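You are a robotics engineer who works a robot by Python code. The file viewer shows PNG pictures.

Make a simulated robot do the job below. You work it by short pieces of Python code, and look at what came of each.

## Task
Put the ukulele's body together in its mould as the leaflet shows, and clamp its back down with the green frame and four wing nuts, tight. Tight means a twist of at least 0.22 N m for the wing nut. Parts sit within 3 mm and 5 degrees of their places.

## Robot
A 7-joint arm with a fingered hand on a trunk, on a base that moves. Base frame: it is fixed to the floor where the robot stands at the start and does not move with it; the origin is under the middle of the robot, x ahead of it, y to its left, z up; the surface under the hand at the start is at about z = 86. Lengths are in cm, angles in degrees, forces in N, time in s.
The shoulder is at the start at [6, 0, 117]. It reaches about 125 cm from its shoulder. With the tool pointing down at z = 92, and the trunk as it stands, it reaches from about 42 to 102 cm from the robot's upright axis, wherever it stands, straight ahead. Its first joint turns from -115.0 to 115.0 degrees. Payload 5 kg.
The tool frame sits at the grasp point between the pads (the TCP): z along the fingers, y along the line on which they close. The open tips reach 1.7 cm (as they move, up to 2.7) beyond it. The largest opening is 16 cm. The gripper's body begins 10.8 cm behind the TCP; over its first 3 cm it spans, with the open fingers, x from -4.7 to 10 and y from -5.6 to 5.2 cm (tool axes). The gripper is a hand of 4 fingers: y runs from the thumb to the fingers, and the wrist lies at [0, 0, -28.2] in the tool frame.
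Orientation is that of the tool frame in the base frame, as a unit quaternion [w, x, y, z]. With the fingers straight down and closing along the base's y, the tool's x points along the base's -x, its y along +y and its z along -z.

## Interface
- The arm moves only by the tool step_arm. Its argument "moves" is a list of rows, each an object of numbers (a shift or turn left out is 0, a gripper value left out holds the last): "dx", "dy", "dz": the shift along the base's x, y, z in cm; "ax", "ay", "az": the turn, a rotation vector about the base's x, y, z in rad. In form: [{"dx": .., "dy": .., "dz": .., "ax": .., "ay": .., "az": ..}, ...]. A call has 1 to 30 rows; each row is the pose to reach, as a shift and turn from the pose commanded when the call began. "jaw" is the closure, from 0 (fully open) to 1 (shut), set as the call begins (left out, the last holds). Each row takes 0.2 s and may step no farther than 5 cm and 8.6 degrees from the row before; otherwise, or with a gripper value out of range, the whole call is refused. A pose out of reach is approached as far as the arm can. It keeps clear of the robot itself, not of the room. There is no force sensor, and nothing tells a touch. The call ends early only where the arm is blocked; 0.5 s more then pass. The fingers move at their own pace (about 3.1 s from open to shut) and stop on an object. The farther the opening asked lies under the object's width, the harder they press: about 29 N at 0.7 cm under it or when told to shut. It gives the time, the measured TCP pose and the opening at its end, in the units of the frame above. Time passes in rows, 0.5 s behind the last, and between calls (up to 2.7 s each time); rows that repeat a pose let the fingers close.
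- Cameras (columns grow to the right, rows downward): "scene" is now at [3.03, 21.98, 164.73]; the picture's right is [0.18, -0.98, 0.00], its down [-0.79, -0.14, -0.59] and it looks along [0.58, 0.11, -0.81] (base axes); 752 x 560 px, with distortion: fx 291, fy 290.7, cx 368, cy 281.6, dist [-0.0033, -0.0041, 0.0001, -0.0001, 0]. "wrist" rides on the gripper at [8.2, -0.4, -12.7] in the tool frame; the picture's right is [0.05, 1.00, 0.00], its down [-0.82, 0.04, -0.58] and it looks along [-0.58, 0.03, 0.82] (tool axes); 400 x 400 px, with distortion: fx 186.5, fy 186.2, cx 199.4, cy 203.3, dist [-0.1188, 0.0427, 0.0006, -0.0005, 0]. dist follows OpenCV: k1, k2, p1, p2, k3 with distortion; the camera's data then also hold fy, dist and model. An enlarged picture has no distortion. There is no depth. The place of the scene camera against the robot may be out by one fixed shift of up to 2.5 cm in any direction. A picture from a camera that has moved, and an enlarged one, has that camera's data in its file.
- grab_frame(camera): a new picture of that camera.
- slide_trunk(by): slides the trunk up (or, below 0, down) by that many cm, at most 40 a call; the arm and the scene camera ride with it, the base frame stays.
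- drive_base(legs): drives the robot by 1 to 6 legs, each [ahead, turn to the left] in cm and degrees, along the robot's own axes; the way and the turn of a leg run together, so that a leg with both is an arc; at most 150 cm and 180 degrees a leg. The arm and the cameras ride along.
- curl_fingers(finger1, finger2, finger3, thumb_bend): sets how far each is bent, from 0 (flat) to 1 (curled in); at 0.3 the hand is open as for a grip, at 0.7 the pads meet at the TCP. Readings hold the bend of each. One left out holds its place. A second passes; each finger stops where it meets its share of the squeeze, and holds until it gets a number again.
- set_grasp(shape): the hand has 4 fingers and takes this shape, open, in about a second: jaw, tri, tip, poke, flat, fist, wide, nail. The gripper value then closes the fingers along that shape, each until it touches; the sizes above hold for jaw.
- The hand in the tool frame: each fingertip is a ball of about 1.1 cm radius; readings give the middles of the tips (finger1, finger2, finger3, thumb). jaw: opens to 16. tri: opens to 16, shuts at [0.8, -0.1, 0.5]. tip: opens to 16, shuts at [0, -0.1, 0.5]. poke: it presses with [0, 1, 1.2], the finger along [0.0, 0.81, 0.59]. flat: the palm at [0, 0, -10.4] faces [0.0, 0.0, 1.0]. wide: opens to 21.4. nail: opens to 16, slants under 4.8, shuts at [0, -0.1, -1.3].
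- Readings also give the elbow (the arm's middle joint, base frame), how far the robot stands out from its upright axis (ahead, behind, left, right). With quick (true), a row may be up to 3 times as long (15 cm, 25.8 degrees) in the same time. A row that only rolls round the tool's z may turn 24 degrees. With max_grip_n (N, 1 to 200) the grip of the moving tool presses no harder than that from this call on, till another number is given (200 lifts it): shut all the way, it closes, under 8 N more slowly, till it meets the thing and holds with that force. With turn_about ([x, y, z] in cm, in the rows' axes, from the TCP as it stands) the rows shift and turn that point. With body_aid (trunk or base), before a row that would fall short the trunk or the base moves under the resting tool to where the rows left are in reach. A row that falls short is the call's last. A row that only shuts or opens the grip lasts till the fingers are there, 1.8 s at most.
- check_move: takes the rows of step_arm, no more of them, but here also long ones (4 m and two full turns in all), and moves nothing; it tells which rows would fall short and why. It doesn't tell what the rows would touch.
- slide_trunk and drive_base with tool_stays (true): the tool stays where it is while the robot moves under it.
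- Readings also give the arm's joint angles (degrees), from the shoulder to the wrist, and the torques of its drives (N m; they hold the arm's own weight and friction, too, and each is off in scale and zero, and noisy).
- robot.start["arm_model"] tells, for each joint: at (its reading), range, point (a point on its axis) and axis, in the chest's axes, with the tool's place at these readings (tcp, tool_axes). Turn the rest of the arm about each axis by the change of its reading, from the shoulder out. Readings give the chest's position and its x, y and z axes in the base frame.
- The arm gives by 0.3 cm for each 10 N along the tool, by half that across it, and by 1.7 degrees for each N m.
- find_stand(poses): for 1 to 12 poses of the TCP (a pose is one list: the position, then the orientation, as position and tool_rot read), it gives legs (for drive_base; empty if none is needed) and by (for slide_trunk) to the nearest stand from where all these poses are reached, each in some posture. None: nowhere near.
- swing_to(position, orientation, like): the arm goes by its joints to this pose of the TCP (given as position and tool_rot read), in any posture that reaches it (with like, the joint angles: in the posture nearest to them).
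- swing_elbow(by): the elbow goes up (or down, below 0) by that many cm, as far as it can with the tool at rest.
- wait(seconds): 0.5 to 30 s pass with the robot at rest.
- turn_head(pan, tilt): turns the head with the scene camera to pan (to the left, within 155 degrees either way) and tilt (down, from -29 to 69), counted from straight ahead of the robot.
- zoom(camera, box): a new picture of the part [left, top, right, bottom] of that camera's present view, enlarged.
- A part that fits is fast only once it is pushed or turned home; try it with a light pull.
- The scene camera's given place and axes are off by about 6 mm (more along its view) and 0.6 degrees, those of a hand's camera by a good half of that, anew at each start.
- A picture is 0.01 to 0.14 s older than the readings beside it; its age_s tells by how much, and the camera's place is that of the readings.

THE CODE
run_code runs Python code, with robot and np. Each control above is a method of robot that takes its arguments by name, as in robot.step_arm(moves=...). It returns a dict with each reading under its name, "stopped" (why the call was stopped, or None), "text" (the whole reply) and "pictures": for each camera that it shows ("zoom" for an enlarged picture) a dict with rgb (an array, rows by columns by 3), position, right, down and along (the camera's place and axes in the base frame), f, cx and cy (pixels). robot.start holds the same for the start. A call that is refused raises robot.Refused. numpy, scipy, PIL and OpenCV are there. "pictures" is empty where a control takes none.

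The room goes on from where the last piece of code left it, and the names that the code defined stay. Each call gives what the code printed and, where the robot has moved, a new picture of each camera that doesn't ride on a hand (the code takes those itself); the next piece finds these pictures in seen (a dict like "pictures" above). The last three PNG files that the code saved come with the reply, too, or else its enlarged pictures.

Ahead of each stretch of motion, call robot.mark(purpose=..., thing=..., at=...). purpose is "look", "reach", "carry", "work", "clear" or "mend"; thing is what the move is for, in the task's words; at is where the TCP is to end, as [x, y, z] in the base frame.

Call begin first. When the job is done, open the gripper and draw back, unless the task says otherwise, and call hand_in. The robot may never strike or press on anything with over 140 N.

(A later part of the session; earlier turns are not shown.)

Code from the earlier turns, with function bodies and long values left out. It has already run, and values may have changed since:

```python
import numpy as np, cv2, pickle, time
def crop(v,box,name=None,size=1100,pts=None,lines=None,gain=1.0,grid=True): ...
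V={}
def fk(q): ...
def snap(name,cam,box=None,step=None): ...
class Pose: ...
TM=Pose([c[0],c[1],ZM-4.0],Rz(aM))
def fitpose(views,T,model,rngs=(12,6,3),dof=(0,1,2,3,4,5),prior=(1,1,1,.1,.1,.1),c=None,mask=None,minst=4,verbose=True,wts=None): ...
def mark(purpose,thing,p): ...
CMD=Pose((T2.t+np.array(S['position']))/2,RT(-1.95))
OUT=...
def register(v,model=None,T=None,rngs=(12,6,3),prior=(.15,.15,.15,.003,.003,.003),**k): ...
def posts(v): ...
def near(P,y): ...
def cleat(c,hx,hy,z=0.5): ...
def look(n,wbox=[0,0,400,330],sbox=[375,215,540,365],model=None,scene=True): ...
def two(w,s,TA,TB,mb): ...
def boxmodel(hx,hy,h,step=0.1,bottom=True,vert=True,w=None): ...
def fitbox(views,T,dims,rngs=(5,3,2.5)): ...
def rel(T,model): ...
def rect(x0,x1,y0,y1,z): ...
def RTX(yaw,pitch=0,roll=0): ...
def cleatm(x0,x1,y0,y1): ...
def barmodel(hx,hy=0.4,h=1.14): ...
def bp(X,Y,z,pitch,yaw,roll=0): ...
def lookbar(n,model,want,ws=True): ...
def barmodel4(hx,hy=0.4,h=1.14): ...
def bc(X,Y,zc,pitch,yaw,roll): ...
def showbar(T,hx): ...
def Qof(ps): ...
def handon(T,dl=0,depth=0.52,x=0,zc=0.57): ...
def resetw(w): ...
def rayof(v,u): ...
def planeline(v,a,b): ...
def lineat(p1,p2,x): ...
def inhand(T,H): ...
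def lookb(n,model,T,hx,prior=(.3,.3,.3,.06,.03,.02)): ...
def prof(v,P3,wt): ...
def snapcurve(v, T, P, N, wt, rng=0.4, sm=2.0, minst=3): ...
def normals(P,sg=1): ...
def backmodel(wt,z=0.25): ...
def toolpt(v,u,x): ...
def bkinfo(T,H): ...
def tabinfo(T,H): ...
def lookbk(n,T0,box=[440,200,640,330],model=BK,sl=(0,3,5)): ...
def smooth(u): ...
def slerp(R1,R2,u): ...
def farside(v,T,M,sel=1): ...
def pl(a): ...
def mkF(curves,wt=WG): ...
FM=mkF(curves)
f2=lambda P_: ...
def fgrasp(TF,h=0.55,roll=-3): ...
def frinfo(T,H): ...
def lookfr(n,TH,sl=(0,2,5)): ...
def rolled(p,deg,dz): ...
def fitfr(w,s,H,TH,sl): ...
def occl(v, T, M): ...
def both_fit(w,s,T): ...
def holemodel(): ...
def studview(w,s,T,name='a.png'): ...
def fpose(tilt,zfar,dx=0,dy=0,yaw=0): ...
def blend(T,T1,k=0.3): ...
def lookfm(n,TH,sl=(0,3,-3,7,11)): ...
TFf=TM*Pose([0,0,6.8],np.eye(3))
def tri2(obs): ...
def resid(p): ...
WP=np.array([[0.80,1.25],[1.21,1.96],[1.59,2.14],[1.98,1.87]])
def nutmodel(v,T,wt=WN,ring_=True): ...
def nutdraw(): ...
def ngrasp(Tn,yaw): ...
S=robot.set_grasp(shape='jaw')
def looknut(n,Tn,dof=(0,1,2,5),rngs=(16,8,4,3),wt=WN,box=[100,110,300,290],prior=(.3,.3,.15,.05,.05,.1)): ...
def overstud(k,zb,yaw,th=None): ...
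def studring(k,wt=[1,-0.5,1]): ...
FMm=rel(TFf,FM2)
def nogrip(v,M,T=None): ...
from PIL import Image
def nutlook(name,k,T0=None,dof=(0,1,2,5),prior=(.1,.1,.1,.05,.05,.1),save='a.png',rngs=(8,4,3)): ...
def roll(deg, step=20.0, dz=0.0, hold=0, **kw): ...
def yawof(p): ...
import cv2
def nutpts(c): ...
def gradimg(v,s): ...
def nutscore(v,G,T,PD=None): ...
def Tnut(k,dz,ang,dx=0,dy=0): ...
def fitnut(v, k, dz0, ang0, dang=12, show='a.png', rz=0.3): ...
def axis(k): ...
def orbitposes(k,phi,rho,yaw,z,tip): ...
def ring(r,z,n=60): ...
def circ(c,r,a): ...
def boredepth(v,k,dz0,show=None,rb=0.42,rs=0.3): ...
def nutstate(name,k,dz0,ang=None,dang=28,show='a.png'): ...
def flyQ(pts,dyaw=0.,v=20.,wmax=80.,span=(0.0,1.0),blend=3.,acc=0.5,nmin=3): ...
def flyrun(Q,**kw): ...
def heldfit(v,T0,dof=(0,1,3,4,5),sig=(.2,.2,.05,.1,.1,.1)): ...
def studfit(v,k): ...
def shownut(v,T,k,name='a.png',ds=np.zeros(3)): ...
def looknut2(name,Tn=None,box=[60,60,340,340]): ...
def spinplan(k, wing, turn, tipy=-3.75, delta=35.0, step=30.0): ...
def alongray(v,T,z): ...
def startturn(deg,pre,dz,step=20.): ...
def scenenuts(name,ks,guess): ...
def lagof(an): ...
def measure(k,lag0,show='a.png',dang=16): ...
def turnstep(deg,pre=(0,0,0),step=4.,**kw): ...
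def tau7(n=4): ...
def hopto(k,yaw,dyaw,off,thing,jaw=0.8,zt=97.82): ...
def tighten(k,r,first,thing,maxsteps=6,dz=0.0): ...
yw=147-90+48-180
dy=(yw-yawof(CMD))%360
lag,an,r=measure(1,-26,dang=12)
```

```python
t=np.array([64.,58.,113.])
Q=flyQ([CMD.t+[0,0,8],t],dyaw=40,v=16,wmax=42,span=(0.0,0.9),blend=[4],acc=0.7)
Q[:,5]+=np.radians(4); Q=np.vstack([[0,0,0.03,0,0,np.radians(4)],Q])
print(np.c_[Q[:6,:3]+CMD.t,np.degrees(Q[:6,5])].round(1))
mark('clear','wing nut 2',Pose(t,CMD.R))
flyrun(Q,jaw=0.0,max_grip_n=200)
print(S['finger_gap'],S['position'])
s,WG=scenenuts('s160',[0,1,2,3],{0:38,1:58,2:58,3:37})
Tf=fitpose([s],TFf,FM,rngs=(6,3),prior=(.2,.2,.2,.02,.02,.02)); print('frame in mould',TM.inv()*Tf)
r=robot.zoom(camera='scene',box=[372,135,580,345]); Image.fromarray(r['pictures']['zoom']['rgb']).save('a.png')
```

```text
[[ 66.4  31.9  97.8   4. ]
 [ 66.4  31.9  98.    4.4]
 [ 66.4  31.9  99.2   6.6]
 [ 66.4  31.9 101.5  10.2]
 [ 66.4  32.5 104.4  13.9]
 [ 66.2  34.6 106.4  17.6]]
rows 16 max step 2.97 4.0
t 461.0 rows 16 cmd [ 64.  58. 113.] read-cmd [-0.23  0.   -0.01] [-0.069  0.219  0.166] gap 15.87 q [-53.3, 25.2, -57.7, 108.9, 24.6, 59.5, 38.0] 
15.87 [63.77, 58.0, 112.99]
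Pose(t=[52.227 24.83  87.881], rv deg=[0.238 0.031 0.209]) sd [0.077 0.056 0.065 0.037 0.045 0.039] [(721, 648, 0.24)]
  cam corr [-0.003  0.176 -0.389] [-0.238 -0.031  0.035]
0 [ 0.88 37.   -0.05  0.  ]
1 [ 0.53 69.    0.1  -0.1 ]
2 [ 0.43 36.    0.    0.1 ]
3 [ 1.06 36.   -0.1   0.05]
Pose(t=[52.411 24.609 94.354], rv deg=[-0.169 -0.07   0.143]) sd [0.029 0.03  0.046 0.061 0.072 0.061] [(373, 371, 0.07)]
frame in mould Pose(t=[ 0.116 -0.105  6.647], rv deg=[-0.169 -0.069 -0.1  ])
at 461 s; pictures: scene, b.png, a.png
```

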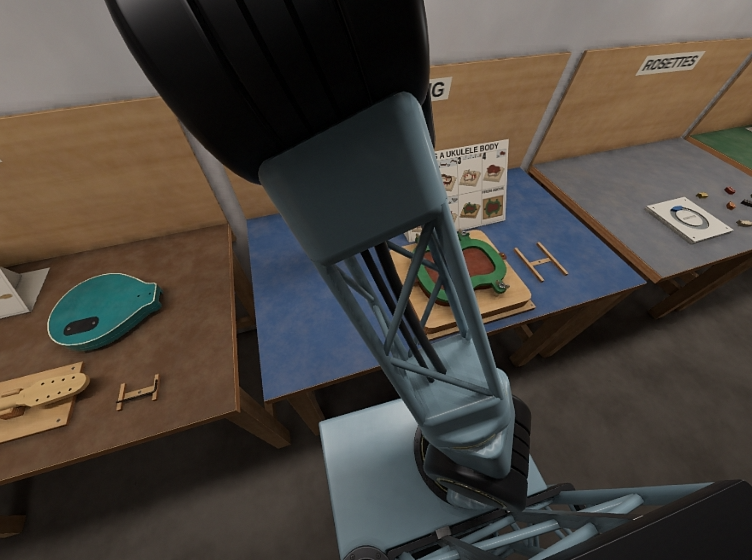

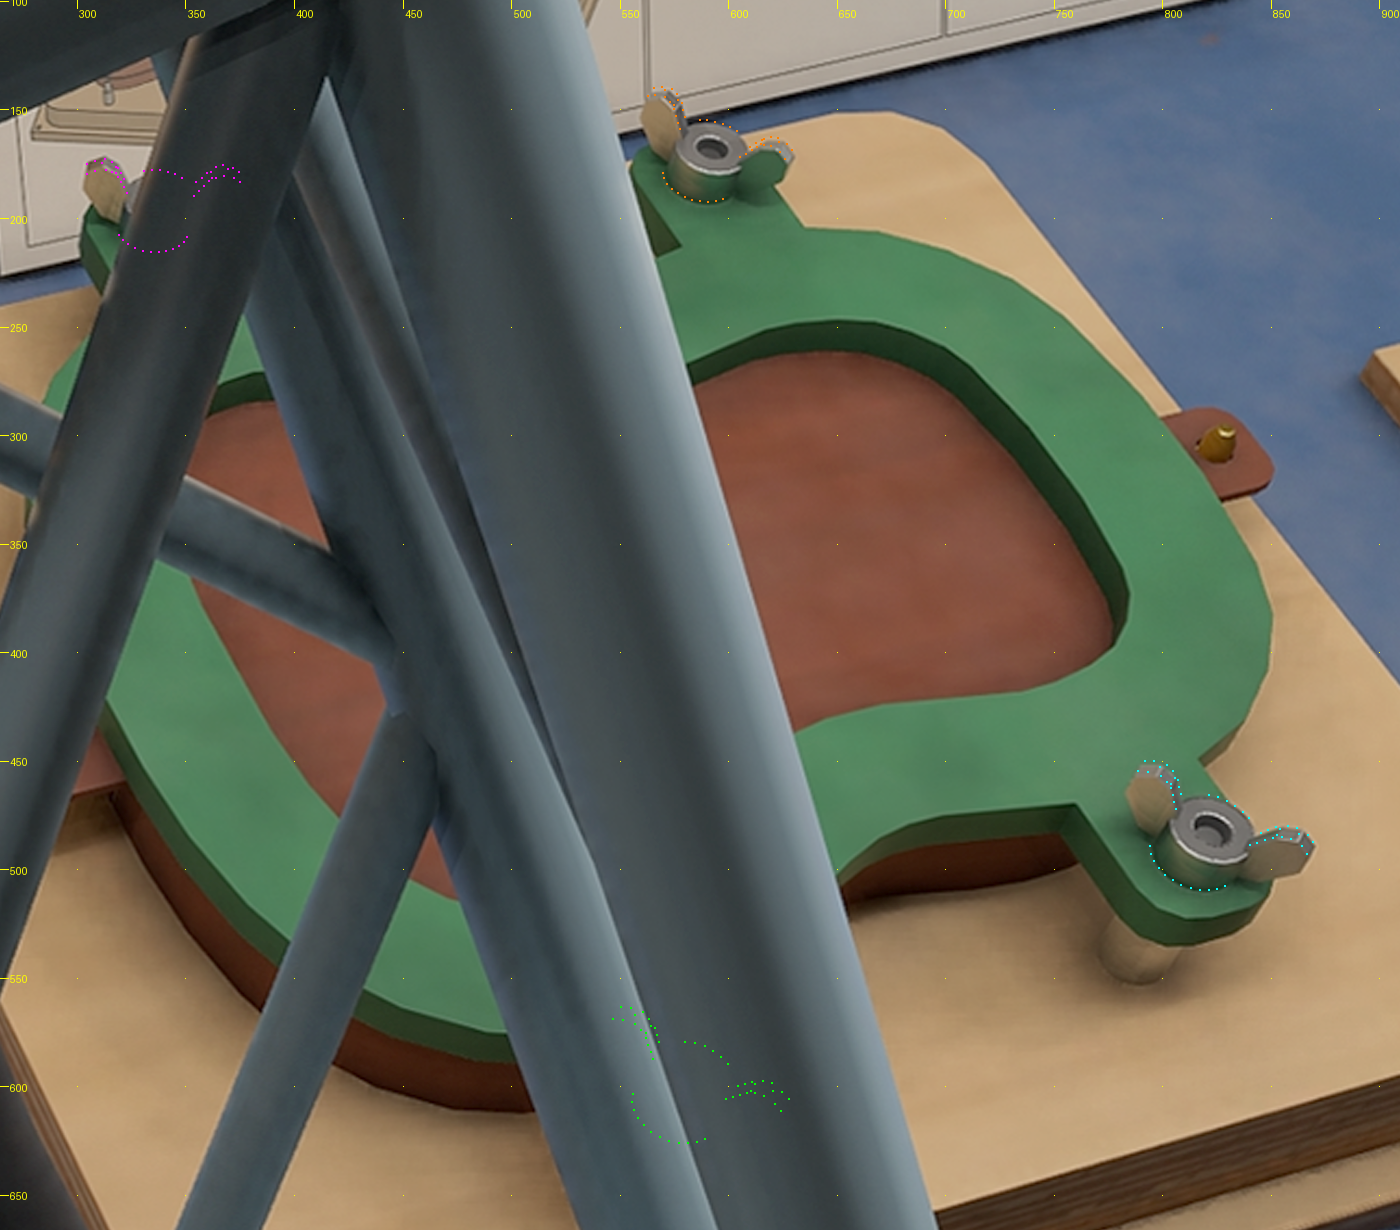

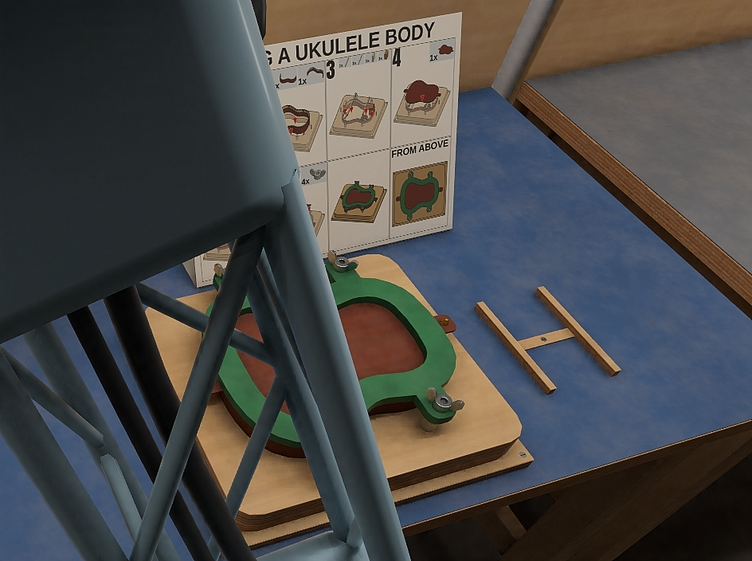

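```python
w=snap('w161','wrist',None); resetw(w)
print([w.proj(axis(k)).round() for k in range(4)],w.img.shape)
try:
    register(w,nogrip(w,OUT+FMm),rngs=(16,8,4,3),prior=(.3,.3,.3,.005,.005,.005))
except Exception as e: print(e)
U=np.array([w.proj(axis(k)) for k in range(4)])
crop(w,[U[:,0].min()-160,U[:,1].min()-160,U[:,0].max()+160,U[:,1].max()+160],'a.png',size=1300,gain=1.2)
for k,a0 in ((0,38),(1,58),(2,58),(3,37)):
    try: fitnut(w,k,-0.86,a0,dang=20,show=None,rz=0.2)
    except Exception as e: print(k,e)
```

```text
[array([1346., 1488.]), array([1583., 1105.]), array([1137., 1422.]), array([1710., 1282.])] (2107, 2104, 3)
Pose(t=[52.364 25.118 87.997], rv deg=[ 0.288 -0.208  0.197]) sd [0.077 0.052 0.052 0.07  0.085 0.066] [(586, 583, 0.19)]
  cam corr [ 0.036 -0.199 -0.548] [-0.288  0.208  0.047]
  tool-cmd [-0.264 -0.315 -0.449] [-0.322  0.317  0.13 ]
nut dz -0.830 side -0.021 wing 33.7 (vs hand y 88.6) in tool [-41.902  19.935  17.189] score 1.027
nut dz -0.827 side -0.253 wing 56.2 (vs hand y -68.9) in tool [-12.526  22.794  16.962] score 0.700
nut dz -0.885 side 0.016 wing 58.2 (vs hand y -66.9) in tool [-35.681   6.593  17.176] score 1.046
nut dz -1.125 side 0.119 wing 54.1 (vs hand y -71.0) in tool [-23.128  32.989  17.356] score 0.309
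at 461 s; pictures: a.png
```

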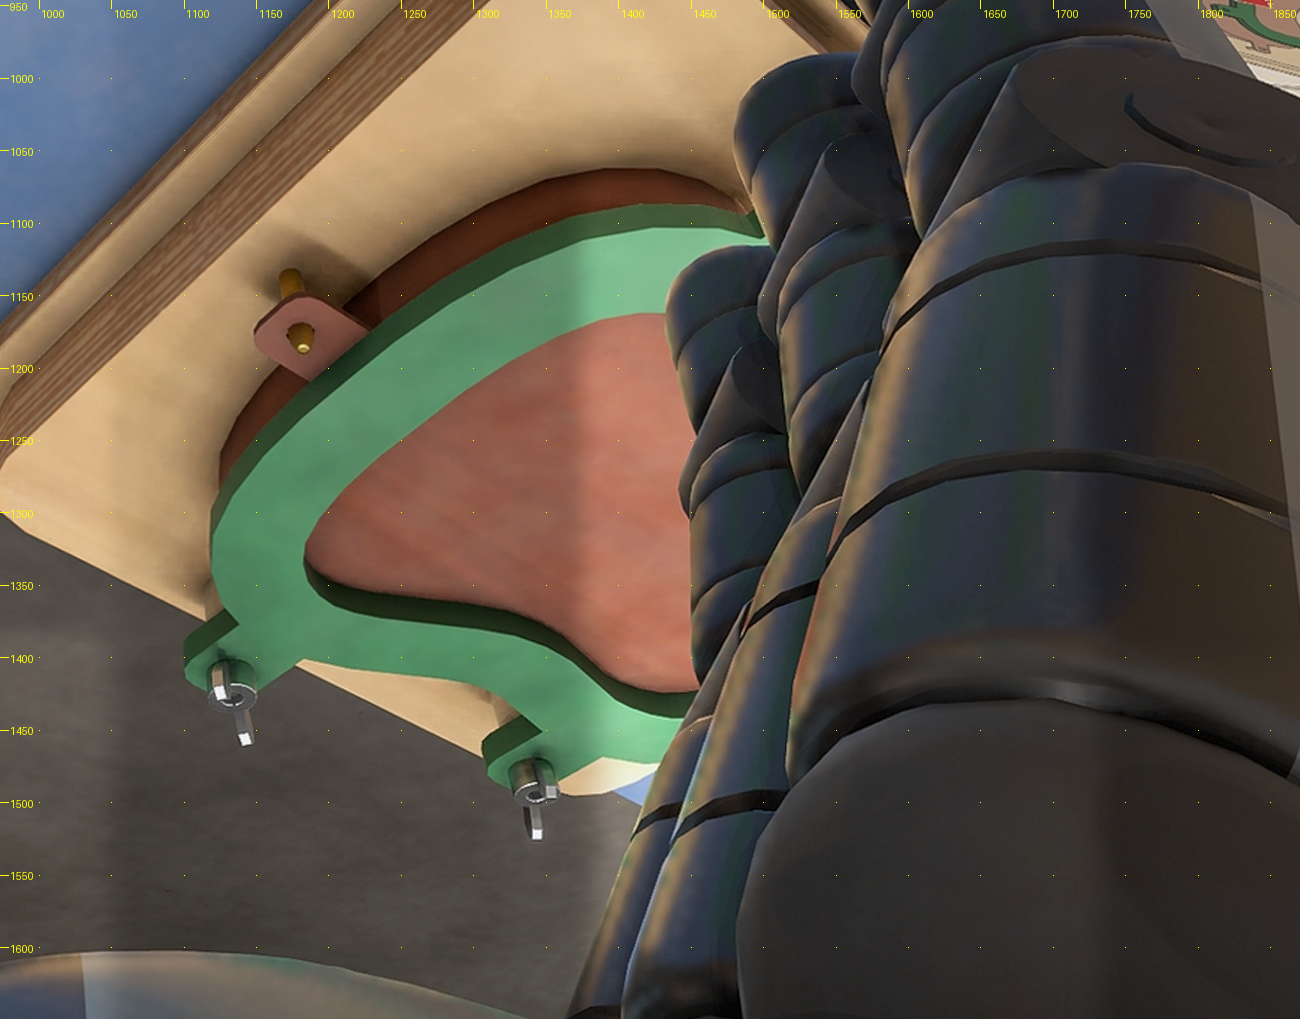

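```python
s=V['s160']; u=s.proj(axis(1)); x0,y0=int(u[0]-60),int(u[1]-55); ims=[]
for a in (48,58.3,69):
    im=cv2.resize(s.img[y0:y0+100,x0:x0+90],None,fx=6,fy=6,interpolation=cv2.INTER_CUBIC); im=(255*(im/255.)**0.7).astype(np.uint8).copy()
    T=Tnut(1,-0.86,a,-0.1,0.05)
    for sy in (0.19,-0.19):
        P=np.array([[x,sy,z] for x,z in list(WP)+[(1.98,1.23)]]); q=((s.proj(T(P))-[x0,y0]+0.5)*6-0.5).round().astype(np.int32); cv2.polylines(im,[q],False,(0,255,255),1)
    ims.append(im)
Image.fromarray(np.hstack(ims)).save('a.png')
```

```text
at 461 s; pictures: a.png
```

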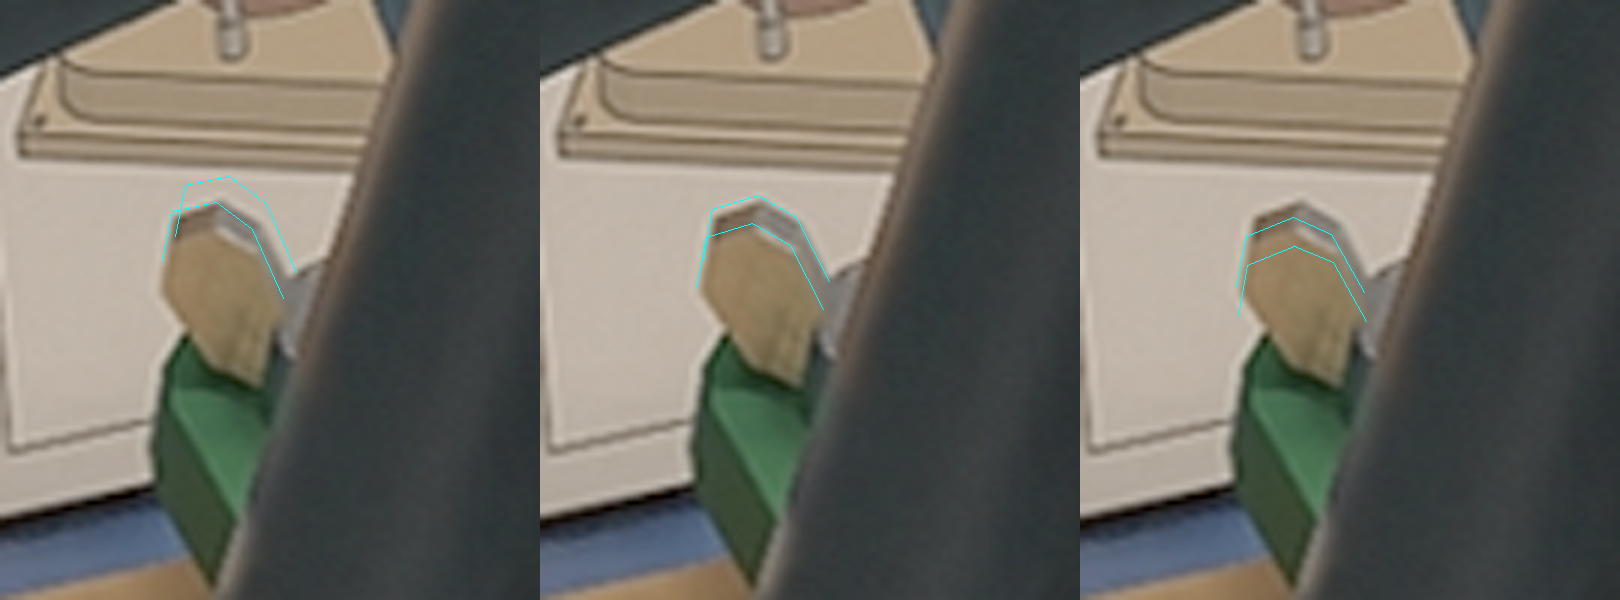

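Request:
hand_in()

```text
Handed in.
```

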